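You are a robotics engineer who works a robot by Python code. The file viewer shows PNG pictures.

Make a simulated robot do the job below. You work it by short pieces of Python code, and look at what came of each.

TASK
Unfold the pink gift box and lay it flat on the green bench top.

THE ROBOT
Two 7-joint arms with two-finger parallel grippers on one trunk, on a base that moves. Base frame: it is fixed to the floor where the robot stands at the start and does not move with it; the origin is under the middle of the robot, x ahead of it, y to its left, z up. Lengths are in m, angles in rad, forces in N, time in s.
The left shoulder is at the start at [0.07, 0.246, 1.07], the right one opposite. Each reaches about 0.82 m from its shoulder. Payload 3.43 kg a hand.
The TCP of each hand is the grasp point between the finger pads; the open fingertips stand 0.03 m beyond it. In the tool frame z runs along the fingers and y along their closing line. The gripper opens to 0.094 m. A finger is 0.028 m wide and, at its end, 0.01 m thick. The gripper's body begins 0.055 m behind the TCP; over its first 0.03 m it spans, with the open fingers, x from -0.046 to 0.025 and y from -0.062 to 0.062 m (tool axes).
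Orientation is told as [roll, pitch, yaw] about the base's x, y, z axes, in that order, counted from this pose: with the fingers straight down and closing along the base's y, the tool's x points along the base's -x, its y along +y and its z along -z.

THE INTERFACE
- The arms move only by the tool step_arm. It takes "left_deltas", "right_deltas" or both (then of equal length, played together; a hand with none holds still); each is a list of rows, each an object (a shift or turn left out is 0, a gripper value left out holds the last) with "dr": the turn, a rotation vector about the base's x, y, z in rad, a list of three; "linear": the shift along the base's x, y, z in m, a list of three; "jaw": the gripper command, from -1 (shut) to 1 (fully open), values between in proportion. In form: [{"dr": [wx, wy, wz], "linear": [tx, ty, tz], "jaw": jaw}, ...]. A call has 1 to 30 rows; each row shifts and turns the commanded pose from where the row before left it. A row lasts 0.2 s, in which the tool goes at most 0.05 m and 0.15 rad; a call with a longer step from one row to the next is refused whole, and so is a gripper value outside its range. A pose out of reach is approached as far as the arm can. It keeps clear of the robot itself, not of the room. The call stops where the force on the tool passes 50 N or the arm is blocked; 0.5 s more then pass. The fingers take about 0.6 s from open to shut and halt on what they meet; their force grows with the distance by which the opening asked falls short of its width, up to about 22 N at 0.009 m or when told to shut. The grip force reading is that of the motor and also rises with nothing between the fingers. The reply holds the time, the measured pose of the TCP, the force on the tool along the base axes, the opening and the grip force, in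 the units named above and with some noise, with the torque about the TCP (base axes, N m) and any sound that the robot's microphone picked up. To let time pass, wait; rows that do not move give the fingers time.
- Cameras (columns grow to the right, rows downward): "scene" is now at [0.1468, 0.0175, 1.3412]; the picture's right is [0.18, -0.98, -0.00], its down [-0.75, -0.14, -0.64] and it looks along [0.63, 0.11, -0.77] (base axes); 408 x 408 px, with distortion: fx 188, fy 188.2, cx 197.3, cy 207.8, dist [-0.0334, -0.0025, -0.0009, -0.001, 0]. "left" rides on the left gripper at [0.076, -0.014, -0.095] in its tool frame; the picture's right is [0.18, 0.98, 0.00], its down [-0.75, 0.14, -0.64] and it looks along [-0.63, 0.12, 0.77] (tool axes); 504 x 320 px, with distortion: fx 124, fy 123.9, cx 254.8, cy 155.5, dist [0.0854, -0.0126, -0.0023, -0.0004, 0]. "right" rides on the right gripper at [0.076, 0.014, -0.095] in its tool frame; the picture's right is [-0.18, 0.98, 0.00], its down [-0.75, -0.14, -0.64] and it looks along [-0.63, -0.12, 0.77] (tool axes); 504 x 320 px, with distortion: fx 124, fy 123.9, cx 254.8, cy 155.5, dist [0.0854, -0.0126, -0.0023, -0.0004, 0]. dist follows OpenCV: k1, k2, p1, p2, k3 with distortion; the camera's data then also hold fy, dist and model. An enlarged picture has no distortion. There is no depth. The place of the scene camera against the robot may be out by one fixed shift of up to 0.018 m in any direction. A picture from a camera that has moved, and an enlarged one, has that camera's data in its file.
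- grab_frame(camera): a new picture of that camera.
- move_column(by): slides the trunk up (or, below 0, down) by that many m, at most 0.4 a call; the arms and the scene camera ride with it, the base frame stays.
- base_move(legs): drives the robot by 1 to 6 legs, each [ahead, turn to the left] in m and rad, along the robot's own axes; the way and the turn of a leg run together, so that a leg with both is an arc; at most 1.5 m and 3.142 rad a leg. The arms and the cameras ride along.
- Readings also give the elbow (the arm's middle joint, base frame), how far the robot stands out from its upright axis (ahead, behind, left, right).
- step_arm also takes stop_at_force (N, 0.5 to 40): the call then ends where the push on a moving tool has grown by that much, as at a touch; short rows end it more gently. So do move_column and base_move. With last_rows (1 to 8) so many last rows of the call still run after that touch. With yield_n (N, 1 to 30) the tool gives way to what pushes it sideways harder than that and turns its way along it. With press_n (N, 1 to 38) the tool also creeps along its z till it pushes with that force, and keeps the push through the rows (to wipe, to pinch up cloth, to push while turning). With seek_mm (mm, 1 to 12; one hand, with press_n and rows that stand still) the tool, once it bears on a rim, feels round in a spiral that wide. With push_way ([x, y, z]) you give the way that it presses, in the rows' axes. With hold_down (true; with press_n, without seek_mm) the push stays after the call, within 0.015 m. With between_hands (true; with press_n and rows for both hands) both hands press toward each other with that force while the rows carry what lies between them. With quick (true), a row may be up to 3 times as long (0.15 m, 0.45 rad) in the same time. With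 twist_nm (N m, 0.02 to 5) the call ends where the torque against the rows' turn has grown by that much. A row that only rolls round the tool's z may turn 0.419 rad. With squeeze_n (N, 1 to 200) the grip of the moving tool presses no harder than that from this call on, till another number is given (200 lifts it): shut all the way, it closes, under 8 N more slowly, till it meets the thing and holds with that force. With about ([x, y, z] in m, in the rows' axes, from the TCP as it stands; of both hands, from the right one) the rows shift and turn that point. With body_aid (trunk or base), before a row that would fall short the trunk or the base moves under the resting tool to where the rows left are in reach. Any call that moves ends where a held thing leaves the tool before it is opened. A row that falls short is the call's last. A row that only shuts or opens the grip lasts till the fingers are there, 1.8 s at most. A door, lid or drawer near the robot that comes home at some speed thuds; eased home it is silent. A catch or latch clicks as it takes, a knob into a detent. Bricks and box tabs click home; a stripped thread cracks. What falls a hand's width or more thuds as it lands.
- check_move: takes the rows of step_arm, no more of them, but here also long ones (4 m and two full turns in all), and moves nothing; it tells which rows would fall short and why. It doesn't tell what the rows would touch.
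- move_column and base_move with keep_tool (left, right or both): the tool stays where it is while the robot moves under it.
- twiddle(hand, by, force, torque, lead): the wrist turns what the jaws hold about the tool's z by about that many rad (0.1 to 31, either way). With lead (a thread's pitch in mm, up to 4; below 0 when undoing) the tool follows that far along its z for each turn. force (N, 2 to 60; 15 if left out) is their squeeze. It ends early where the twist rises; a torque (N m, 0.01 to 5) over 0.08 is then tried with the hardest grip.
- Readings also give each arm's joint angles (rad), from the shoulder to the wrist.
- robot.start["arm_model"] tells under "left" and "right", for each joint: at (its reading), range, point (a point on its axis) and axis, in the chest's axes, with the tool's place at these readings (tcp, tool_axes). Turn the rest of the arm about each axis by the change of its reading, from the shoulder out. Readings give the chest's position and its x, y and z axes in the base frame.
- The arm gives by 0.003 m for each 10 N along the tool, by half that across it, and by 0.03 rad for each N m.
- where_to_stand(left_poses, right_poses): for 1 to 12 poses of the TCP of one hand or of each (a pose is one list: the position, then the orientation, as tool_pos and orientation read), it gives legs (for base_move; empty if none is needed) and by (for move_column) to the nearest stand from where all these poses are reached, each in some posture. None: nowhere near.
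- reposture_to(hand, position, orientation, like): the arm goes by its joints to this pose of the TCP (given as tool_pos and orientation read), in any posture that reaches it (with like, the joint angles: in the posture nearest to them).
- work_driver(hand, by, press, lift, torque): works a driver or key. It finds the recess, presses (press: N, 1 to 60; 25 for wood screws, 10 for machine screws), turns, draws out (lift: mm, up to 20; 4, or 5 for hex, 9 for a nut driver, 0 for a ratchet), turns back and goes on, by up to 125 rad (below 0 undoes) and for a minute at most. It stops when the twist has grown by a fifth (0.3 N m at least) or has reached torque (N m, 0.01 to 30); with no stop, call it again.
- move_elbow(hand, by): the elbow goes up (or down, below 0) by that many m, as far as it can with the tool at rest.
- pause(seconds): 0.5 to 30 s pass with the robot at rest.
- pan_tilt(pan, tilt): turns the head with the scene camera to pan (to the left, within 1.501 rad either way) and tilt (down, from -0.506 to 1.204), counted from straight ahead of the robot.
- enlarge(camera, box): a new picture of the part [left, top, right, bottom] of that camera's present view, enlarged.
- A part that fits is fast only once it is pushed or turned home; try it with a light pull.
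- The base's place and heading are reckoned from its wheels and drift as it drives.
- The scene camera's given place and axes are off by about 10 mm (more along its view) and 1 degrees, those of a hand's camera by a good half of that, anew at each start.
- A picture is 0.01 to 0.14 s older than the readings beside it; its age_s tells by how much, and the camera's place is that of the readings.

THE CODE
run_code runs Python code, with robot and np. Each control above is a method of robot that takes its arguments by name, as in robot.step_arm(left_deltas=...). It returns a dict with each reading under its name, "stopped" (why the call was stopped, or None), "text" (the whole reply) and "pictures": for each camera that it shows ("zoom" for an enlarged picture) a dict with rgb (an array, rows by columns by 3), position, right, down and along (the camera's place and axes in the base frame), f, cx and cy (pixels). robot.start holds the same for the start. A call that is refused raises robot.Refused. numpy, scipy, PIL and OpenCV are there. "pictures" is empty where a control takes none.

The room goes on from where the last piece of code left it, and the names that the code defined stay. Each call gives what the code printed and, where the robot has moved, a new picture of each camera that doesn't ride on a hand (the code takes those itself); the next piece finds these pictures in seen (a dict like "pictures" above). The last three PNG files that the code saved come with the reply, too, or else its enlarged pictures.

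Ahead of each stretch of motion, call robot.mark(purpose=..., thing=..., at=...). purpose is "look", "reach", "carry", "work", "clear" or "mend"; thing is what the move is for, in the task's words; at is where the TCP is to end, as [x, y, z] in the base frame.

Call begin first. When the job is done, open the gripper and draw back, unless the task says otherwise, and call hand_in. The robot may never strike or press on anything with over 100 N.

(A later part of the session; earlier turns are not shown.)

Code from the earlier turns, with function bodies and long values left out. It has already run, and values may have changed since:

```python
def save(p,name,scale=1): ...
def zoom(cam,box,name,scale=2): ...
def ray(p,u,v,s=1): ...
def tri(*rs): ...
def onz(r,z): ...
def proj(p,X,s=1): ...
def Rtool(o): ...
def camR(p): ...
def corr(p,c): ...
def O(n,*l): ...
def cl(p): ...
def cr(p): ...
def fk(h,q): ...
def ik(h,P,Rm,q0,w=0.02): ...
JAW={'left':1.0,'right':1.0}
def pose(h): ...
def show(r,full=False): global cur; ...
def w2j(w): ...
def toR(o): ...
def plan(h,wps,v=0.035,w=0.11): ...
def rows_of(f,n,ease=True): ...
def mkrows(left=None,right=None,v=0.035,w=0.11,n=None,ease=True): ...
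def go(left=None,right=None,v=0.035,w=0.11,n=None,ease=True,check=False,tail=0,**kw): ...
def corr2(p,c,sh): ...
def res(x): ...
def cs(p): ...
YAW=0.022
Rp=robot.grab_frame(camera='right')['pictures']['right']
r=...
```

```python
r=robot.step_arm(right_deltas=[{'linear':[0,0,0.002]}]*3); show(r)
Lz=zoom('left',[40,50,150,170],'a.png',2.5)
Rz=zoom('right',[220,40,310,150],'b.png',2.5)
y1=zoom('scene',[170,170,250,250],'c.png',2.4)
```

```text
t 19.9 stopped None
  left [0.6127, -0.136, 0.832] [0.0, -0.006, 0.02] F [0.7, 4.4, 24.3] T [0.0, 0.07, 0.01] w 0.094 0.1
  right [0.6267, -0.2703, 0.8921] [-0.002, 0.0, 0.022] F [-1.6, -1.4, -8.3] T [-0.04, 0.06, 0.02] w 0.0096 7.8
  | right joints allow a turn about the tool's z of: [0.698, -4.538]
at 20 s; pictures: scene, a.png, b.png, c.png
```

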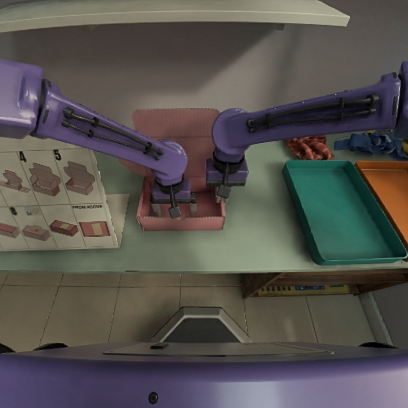

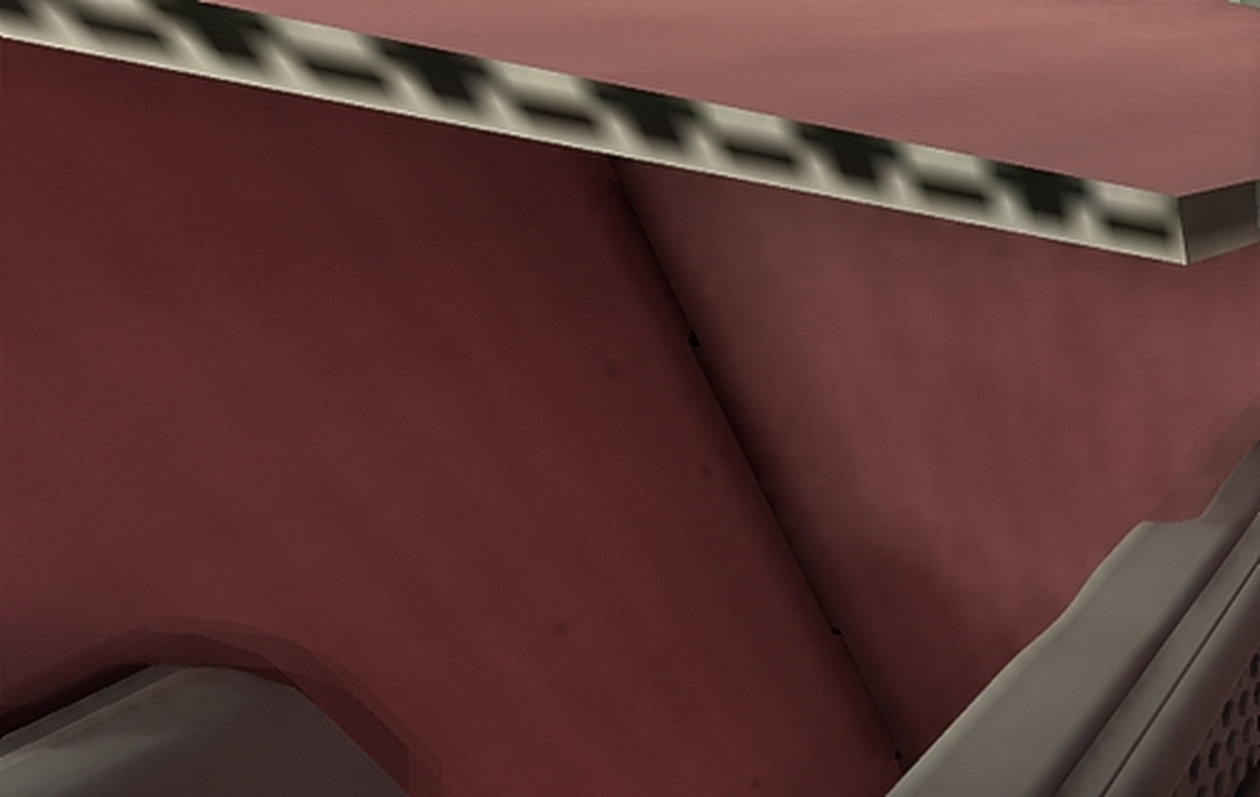

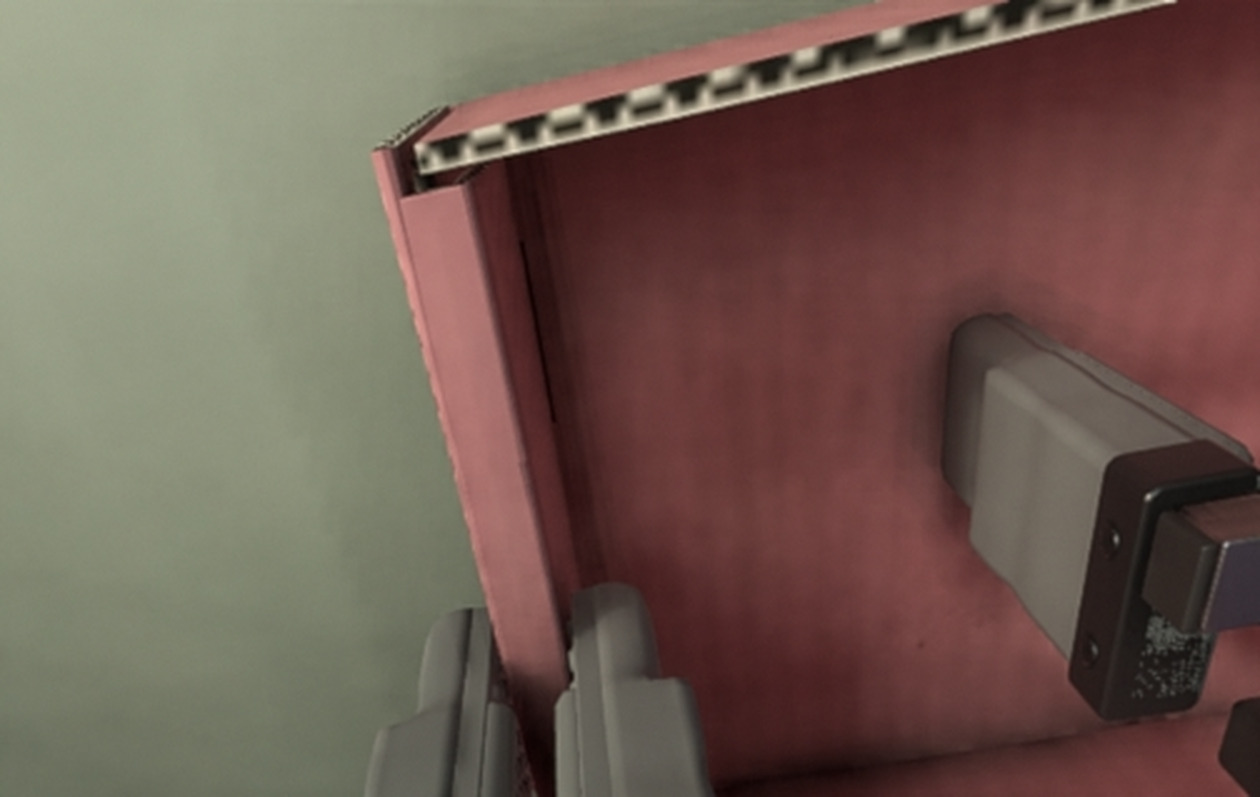

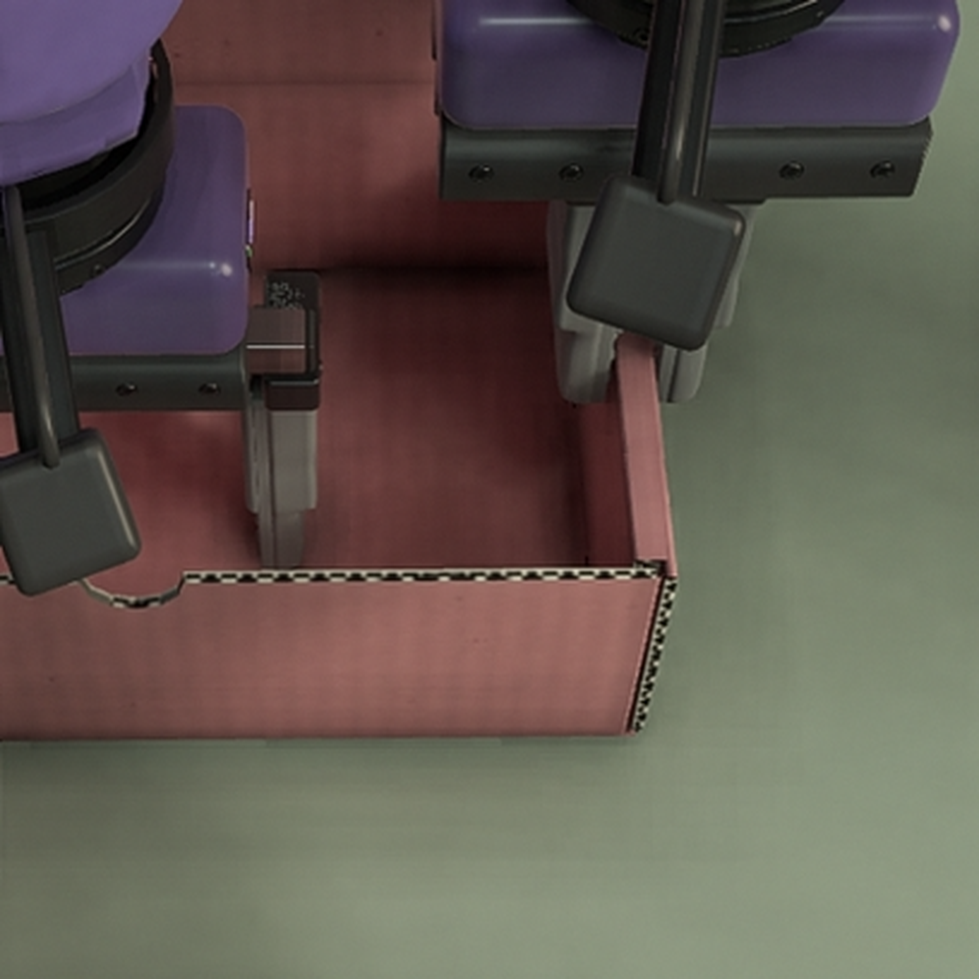

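```python
r=robot.step_arm(left_deltas=[{'linear':[0,0,-0.0015]},{'linear':[0,0,-0.0015]}]); show(r)
r=robot.step_arm(right_deltas=[{'jaw':-1},{'linear':[0,0,0.002]},{'linear':[0,0,0.002]},{'linear':[0,0,0.002]}],squeeze_n=13); show(r)
Lz=zoom('left',[40,50,150,170],'a.png',2.5)
Rz=zoom('right',[220,40,310,150],'b.png',2.5)
y1=zoom('scene',[170,170,250,250],'c.png',2.4)
```

```text
t 20.4 stopped None
  left [0.6126, -0.136, 0.832] [0.0, -0.006, 0.02] F [-1.0, 3.4, 29.0] T [0.05, 0.14, 0.02] w 0.094 0.1
  right [0.6252, -0.2688, 0.8929] [-0.002, -0.003, 0.021] F [-0.4, -1.4, -7.9] T [-0.04, 0.04, 0.0] w 0.0095 7.4
  | left joints allow a turn about the tool's z of: [4.712, -2.094]
t 21.6 stopped None
  left [0.6126, -0.135, 0.8353] [-0.01, -0.002, 0.02] F [-3.4, 4.2, 32.8] T [-0.21, 0.18, -0.05] w 0.094 0.0
  right [0.6238, -0.269, 0.8956] [-0.003, -0.004, 0.024] F [2.0, -1.0, -13.7] T [-0.08, -0.05, -0.02] w 0.009 14.0
  | right joints allow a turn about the tool's z of: [0.698, -4.538]
at 22 s; pictures: scene, a.png, b.png, c.png
```

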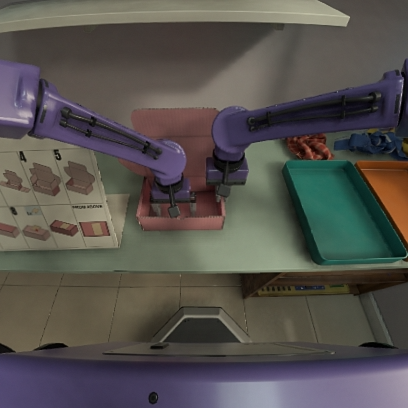

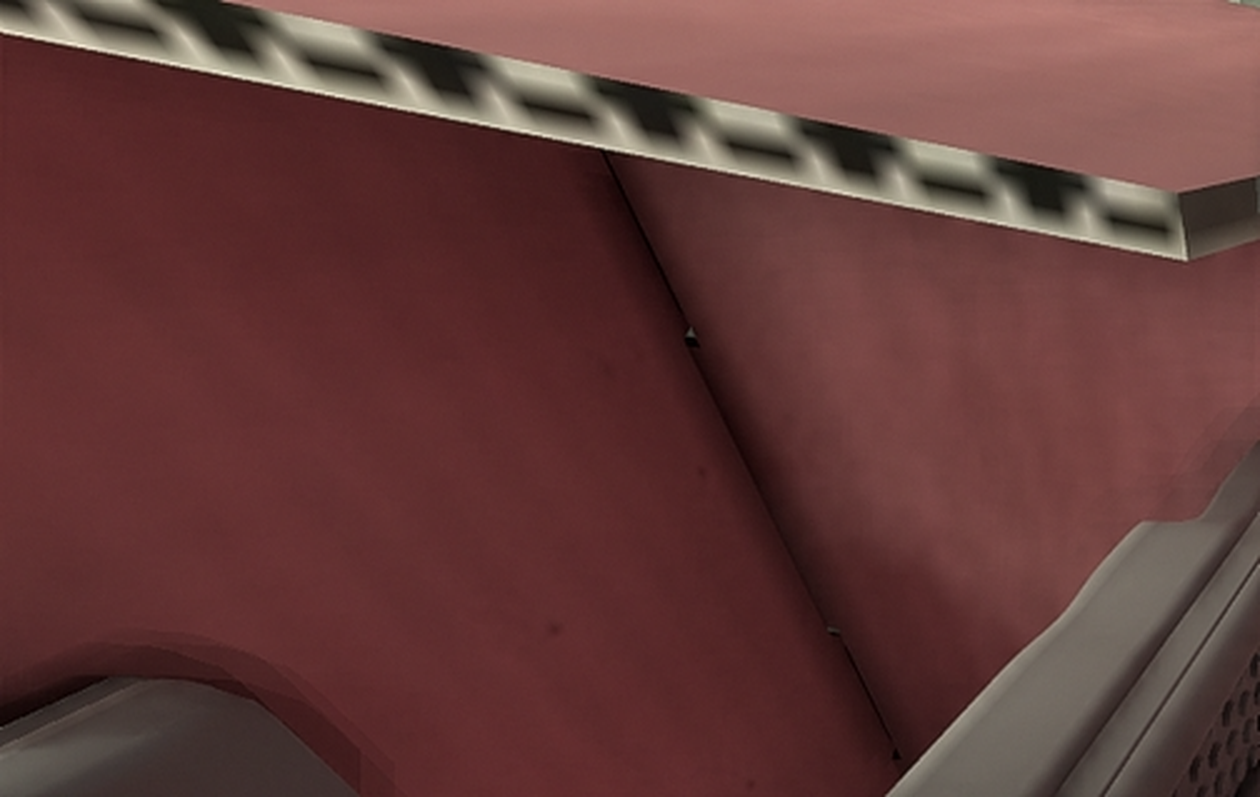

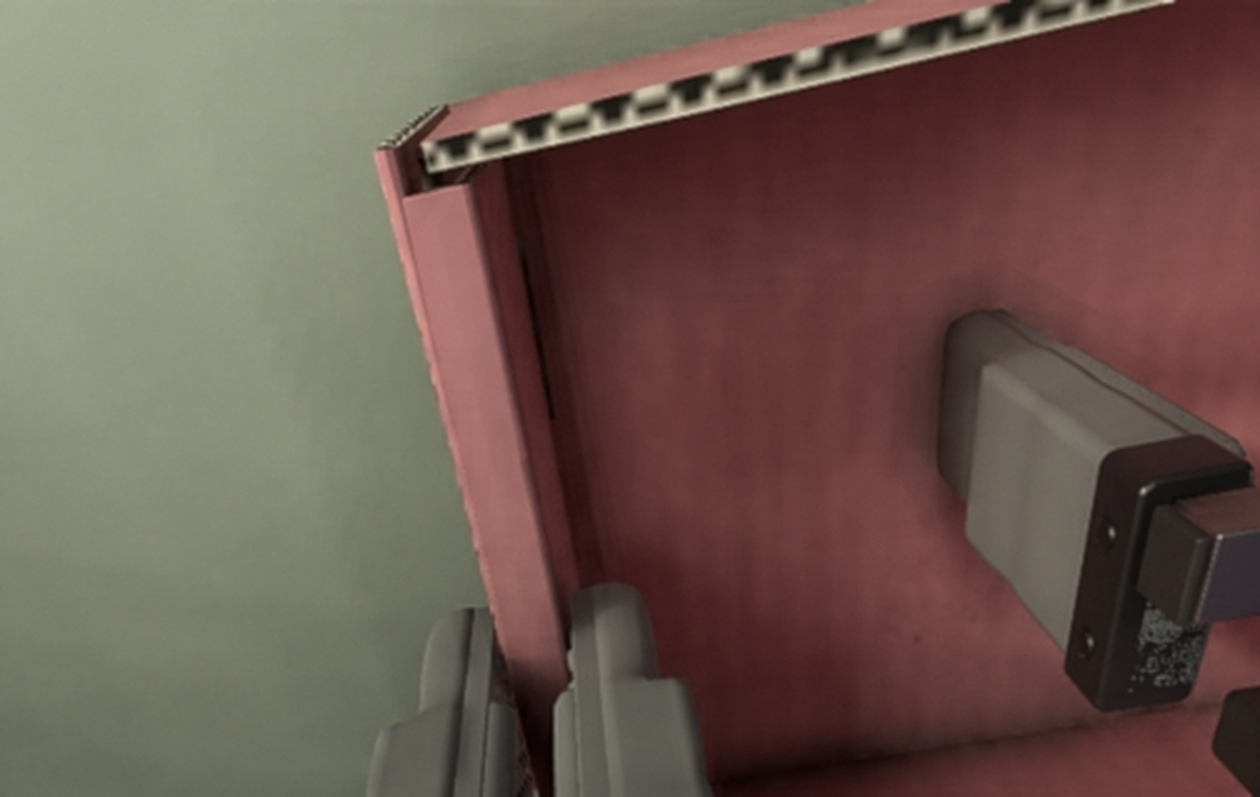

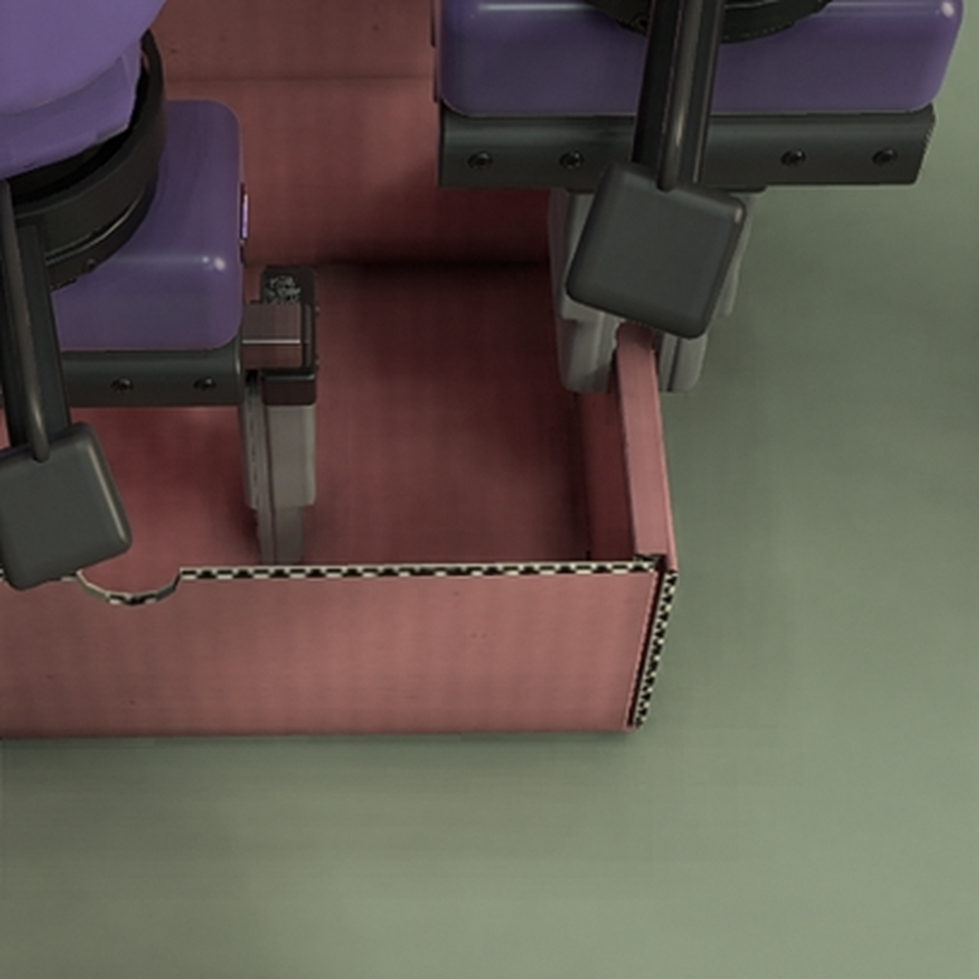

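```python
robot.mark(purpose='work',thing='right inner wall of the pink gift box',at=[0.624,-0.276,0.890])
r=robot.step_arm(left_deltas=[{'linear':[0,0,0.001]}]*3,right_deltas=[{'jaw':-1,'linear':[0,0,-0.002]},{'linear':[0,0,-0.002]},{'linear':[0,0,-0.002]}],squeeze_n=200); show(r)
r=robot.step_arm(right_deltas=[{'dr':[0.05,0.05*YAW,0]}]*5,about=[0,-0.0045,-0.025]); show(r)
Lz=zoom('left',[40,50,150,170],'a.png',2.5)
Rz=zoom('right',[220,40,330,170],'b.png',2.5)
y1=zoom('scene',[170,170,250,250],'c.png',2.4)
```

```text
t 22.4 stopped None
  left [0.6123, -0.1342, 0.8333] [-0.001, -0.003, 0.02] F [-2.7, 1.9, 24.3] T [0.06, 0.09, -0.06] w 0.094 0.0
  right [0.6252, -0.2696, 0.8935] [-0.003, -0.005, 0.021] F [2.6, -3.1, -8.2] T [0.0, 0.21, 0.0] w 0.009 22.1
  | left joints allow a turn about the tool's z of: [4.887, -2.094]
  | right joints allow a turn about the tool's z of: [0.698, -4.538]
t 23.9 stopped None
  left [0.6124, -0.1342, 0.8333] [-0.001, -0.003, 0.022] F [-1.0, 1.8, 23.6] T [0.0, 0.14, 0.02] w 0.094 0.0
  right [0.6249, -0.2762, 0.894] [0.236, -0.005, 0.023] F [0.4, -1.5, -8.4] T [-0.35, 0.09, 0.0] w 0.0107 22.1
  | right joints allow a turn about the tool's z of: [2.793, -4.887]
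at 24 s; pictures: scene, a.png, b.png, c.png
```

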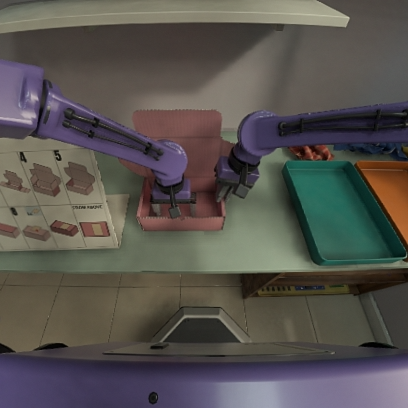

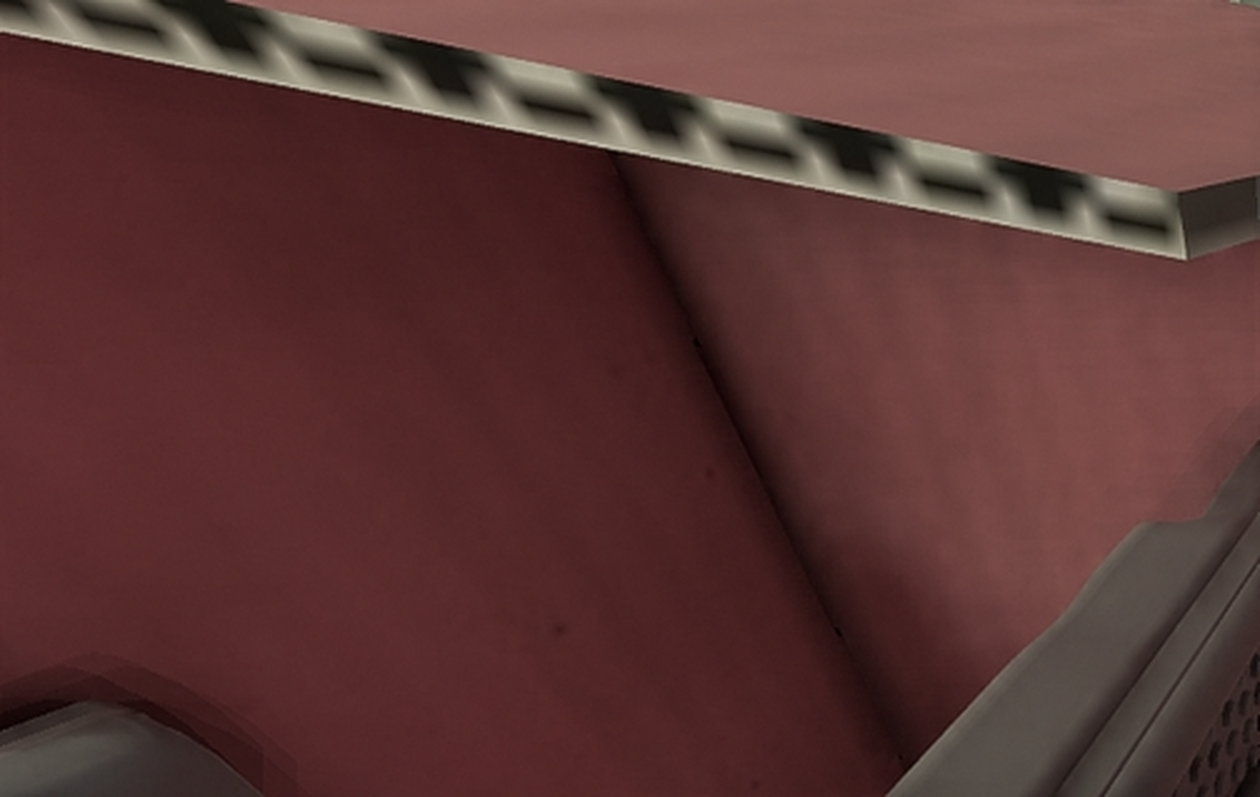

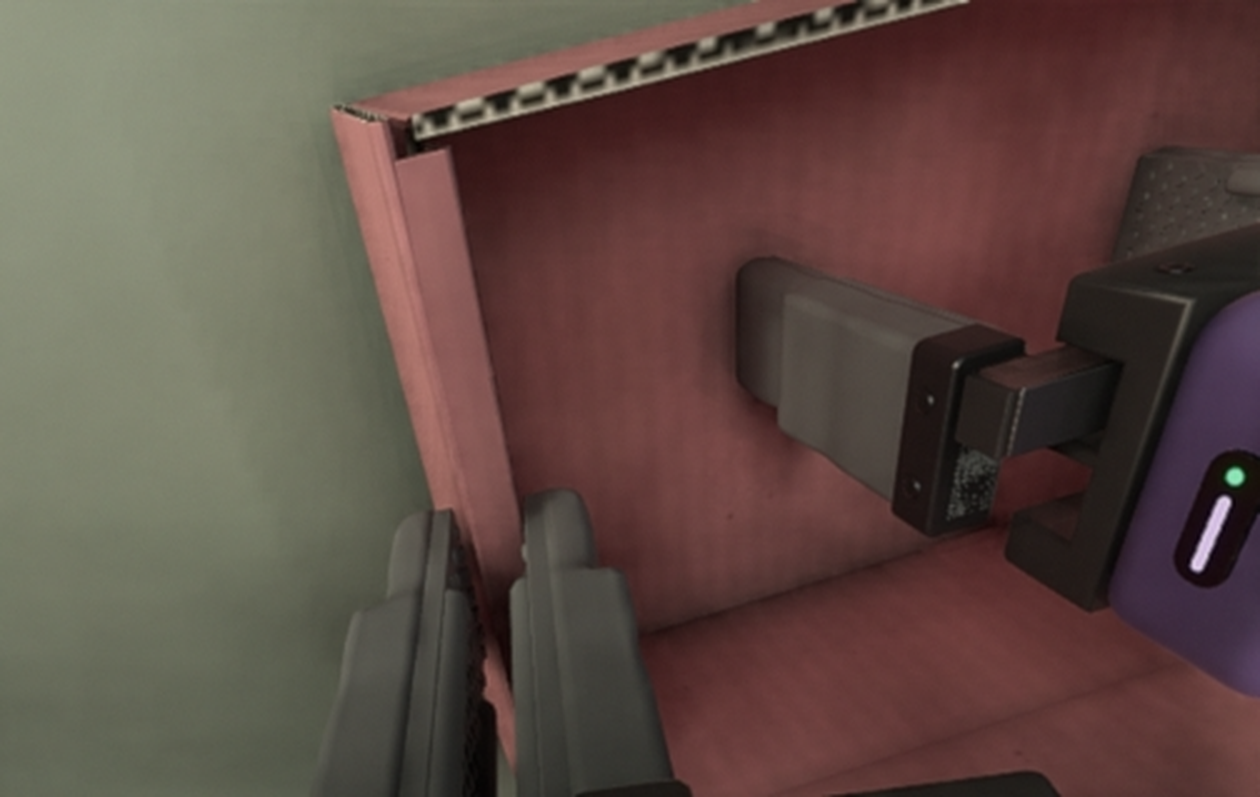

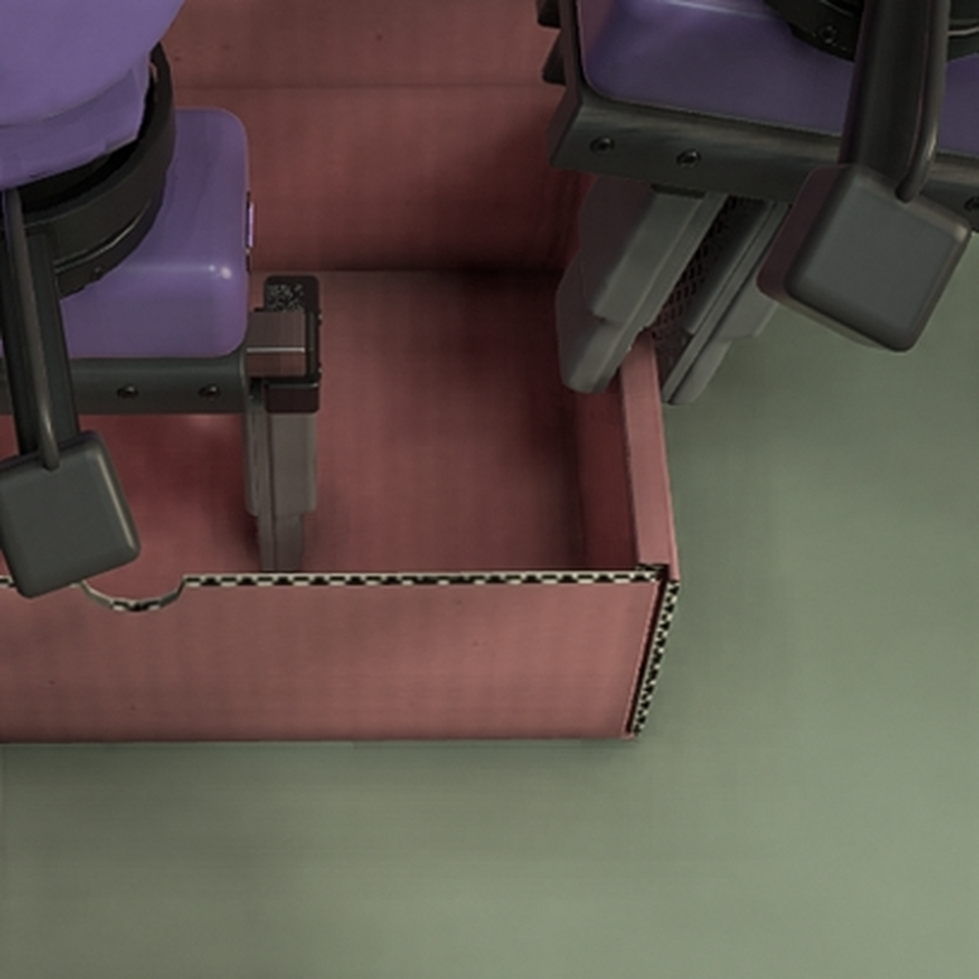

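```python
def zt(o): return Rtool(o)[:,2]
oR=[1.05,0,YAW]; cR=np.array([0.625,-0.2745,0.8715])
pR=cR-0.03*zt(oR)
RW=[([0.625,-0.281,0.910],[0.4,0,YAW],-0.6),([0.625,-0.303,0.912],[0.75,0,YAW],-1),(pR-0.008*zt(oR),oR,-1)]
oL=[-0.785,0,YAW]; pL=np.array([0.625,-0.2364,0.876])
LW=[([0.615,-0.14,0.86],[-0.1,0,YAW],0.0),([0.622,-0.185,0.88],[-0.5,0,YAW],-1),(pL,oL,-1)]
go(right=RW[:2]+[(pR,oR,-1)],left=LW,check=True)
robot.mark(purpose='reach',thing='right side wall of the pink gift box',at=[float(a) for a in pR])
r=robot.step_arm(right_deltas=[{'jaw':-0.6,'linear':[0,0,-0.002]}]); JAW['right']=-0.6; show(r)
r=go(right=RW,v=0.015)
Lz=zoom('left',[0,40,170,230],'a.png',2.5)
Rz=zoom('right',[200,60,330,190],'b.png',2.5)
y1=zoom('scene',[170,160,270,260],'c.png',2.4)
```

```text
every row is in reach
t 25.5 stopped None
  left [0.6124, -0.1342, 0.8333] [-0.001, -0.004, 0.022] F [-0.7, 0.3, 23.2] T [0.07, 0.13, -0.02] w 0.094 0.0
  right [0.6257, -0.2761, 0.8934] [0.254, -0.002, 0.023] F [0.1, 0.0, 0.4] T [-0.01, 0.02, -0.02] w 0.0188 0.2
  | right joints allow a turn about the tool's z of: [2.793, -4.887]
t 27.5 stopped None
  left [0.6124, -0.1342, 0.8333] [-0.001, -0.004, 0.022] F [-0.2, 1.2, 23.0] T [0.07, 0.1, 0.0] w 0.094 0.0
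  right [0.6232, -0.3059, 0.8902] [1.045, 0.0, 0.017] F [0.3, -0.3, 0.0] T [0.03, 0.02, 0.0] w 0.0 17.4
  | right joints allow a turn about the tool's z of: [3.491, -4.014]
at 27 s; pictures: scene, a.png, b.png, c.png
```

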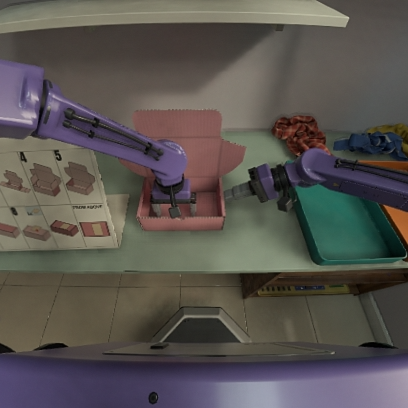

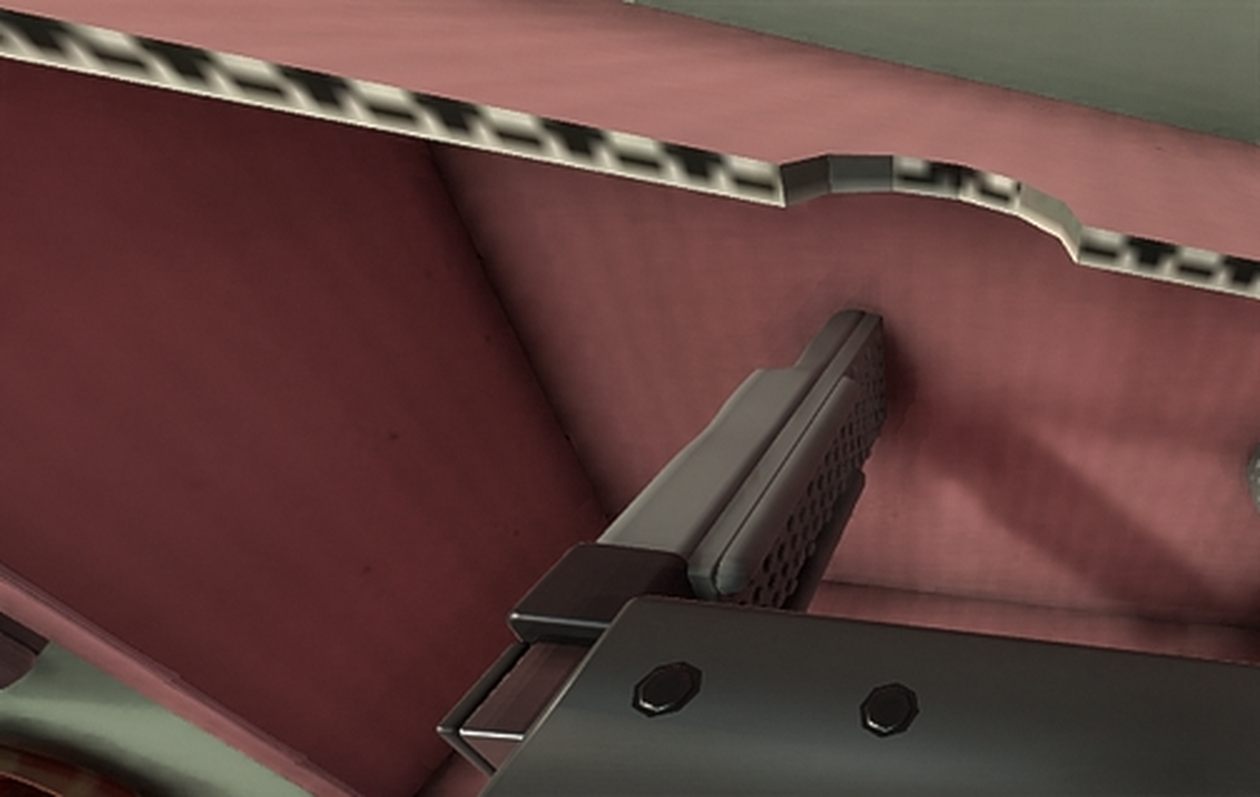

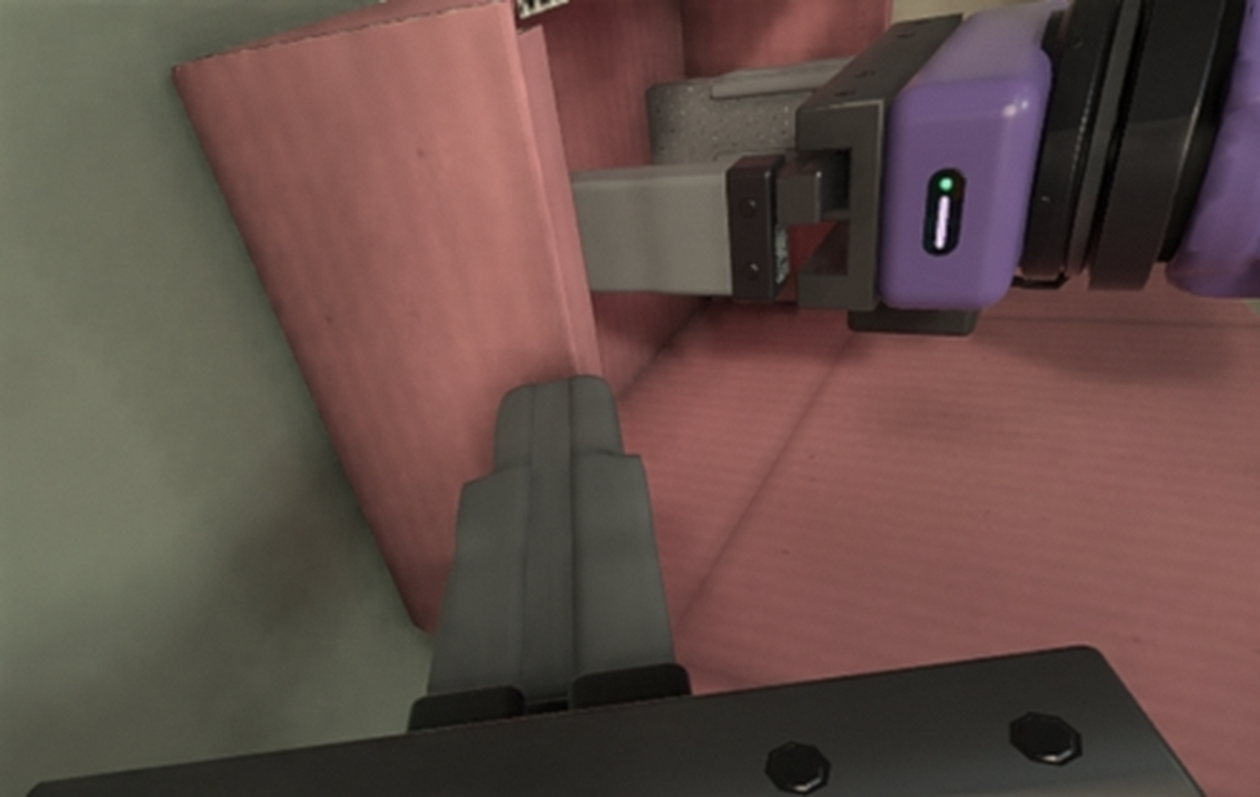

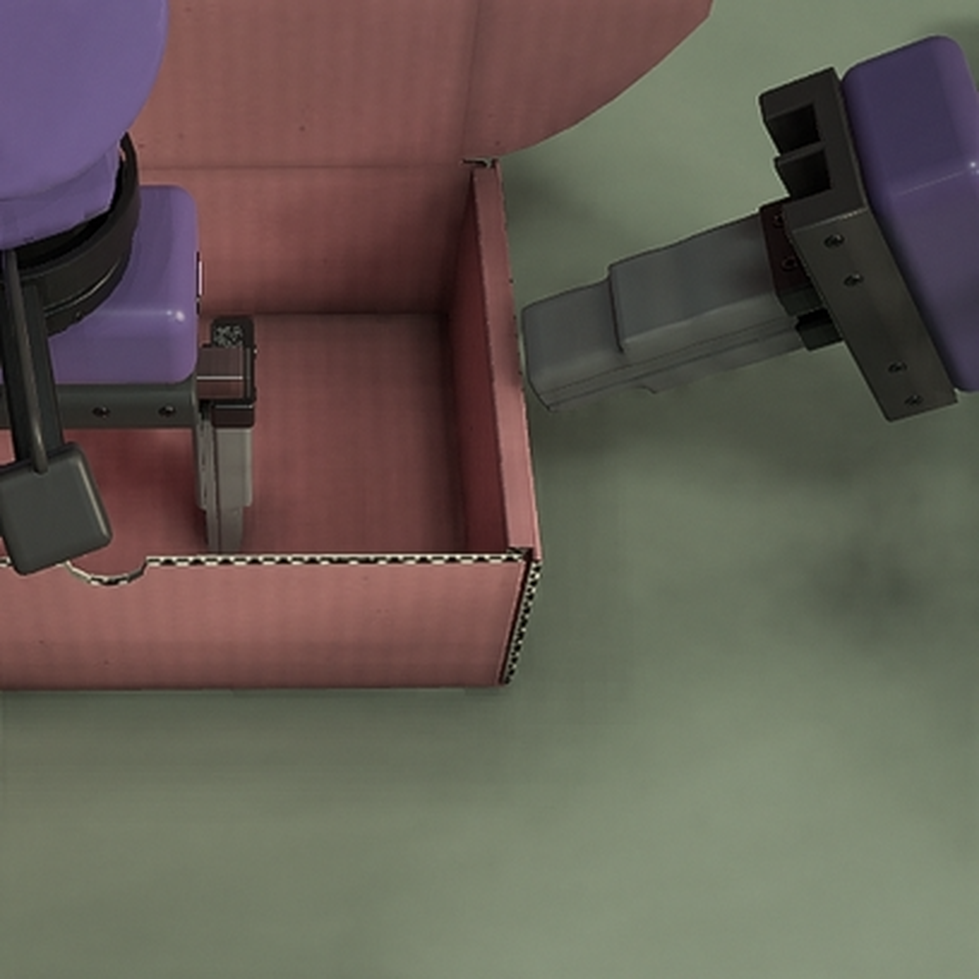

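```python
a=zoom('scene',[205,175,245,215],'a.png',2.4)
b=zoom('left',[0,140,84,215],'b.png',2.5)
c=zoom('right',[225,45,309,145],'c.png',2.5)
```

```text
at 27 s; pictures: a.png, b.png, c.png
```

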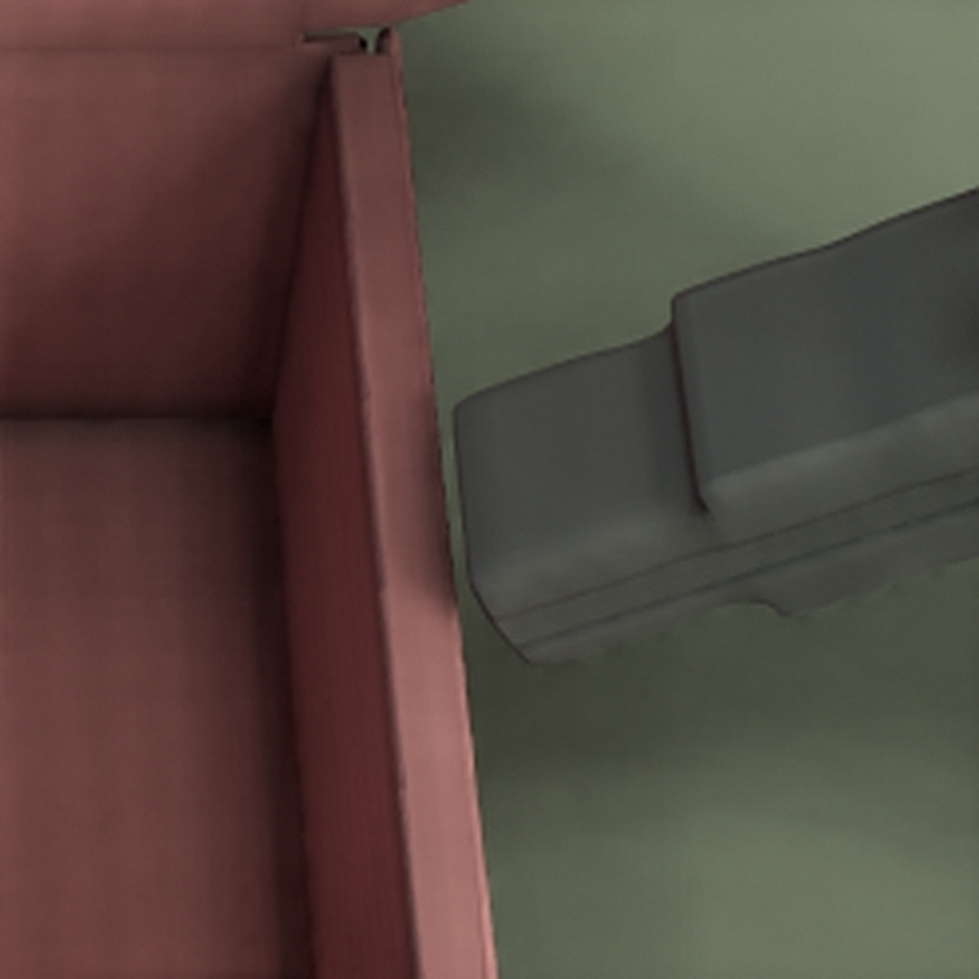

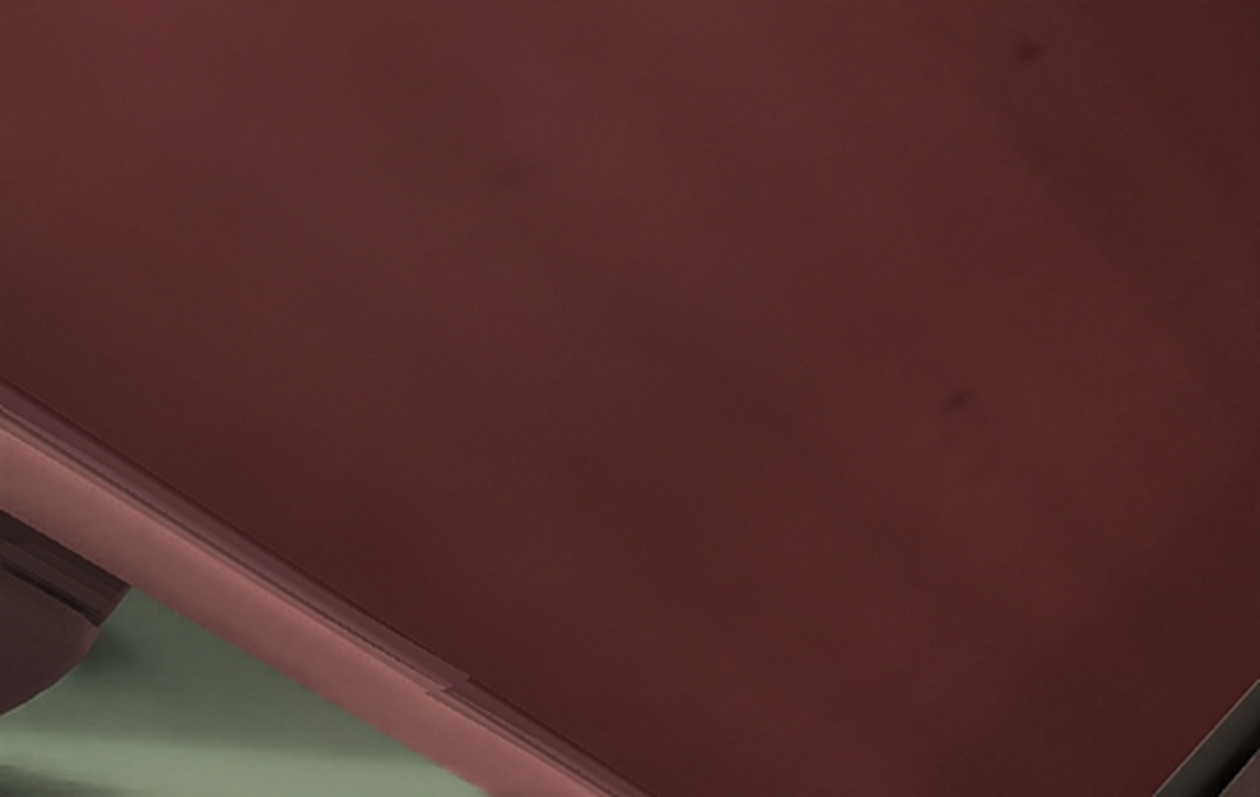

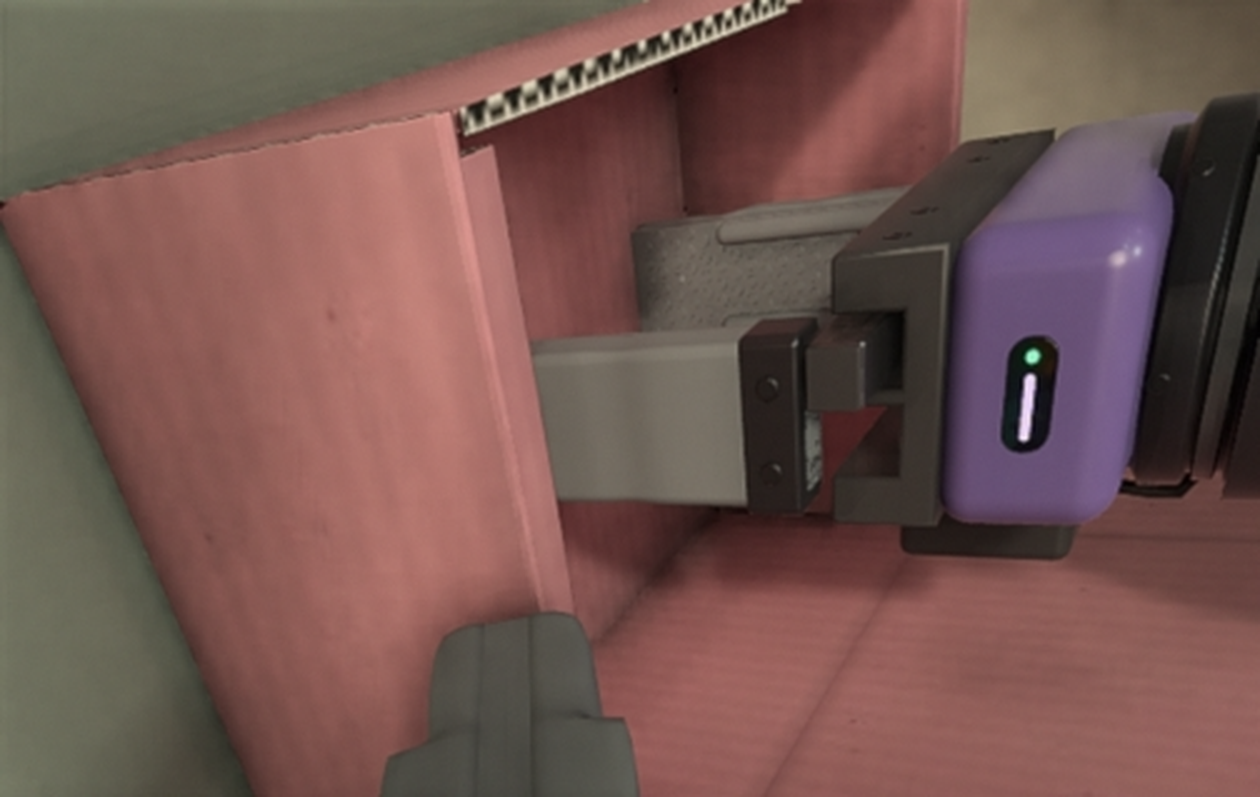

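```python
d=zt(oR)*0.002
r=robot.step_arm(right_deltas=[{'linear':[0.0003,float(d[1]),float(d[2])+0.0003]}]*6,stop_at_force=2.5); show(r)
robot.mark(purpose='reach',thing='right inner wall of the pink gift box',at=[0.625,-0.2364,0.876])
LW=[([0.613,-0.137,0.852],[-0.05,0,YAW],0.4),([0.620,-0.175,0.875],[-0.45,0,YAW],-1),(pL+[0,0.008,-0.001],oL,-1)]
r=go(left=LW,v=0.02)
Lz=zoom('left',[190,50,320,190],'a.png',2.5)
Rz=zoom('right',[200,60,330,190],'b.png',2.5)
y1=zoom('scene',[170,160,270,260],'c.png',2.4)
```

```text
t 28.8 stopped stopped in row 4 (right hand): the force on the tool changed by as much as was asked; the commanded pose now lies on the row's line, as far along as the tool got
  left [0.6133, -0.1342, 0.8328] [-0.001, -0.001, 0.022] F [0.0, 0.5, 2.2] T [-0.02, 0.03, -0.04] w 0.094 0.1
  right [0.6259, -0.3023, 0.8885] [1.042, 0.002, 0.019] F [1.0, -1.1, 0.4] T [0.01, -0.02, 0.02] w 0.0 17.2
  | right joints allow a turn about the tool's z of: [3.491, -4.014]
  | stopped in row 4 (right hand): the force on the tool changed by as much as was asked; the commanded pose now lies on the row's line, as far along as the tool got
t 31.0 stopped None
  left [0.6271, -0.2286, 0.8749] [-0.78, 0.002, 0.018] F [-0.4, 1.0, 0.3] T [0.02, -0.02, 0.0] w 0.0 16.4
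  right [0.626, -0.3021, 0.8882] [1.041, 0.0, 0.019] F [1.1, -0.3, -0.1] T [-0.01, 0.0, 0.0] w 0.0 16.6
  | left joints allow a turn about the tool's z of: [4.363, -3.316]
at 31 s; pictures: scene, a.png, b.png, c.png
```

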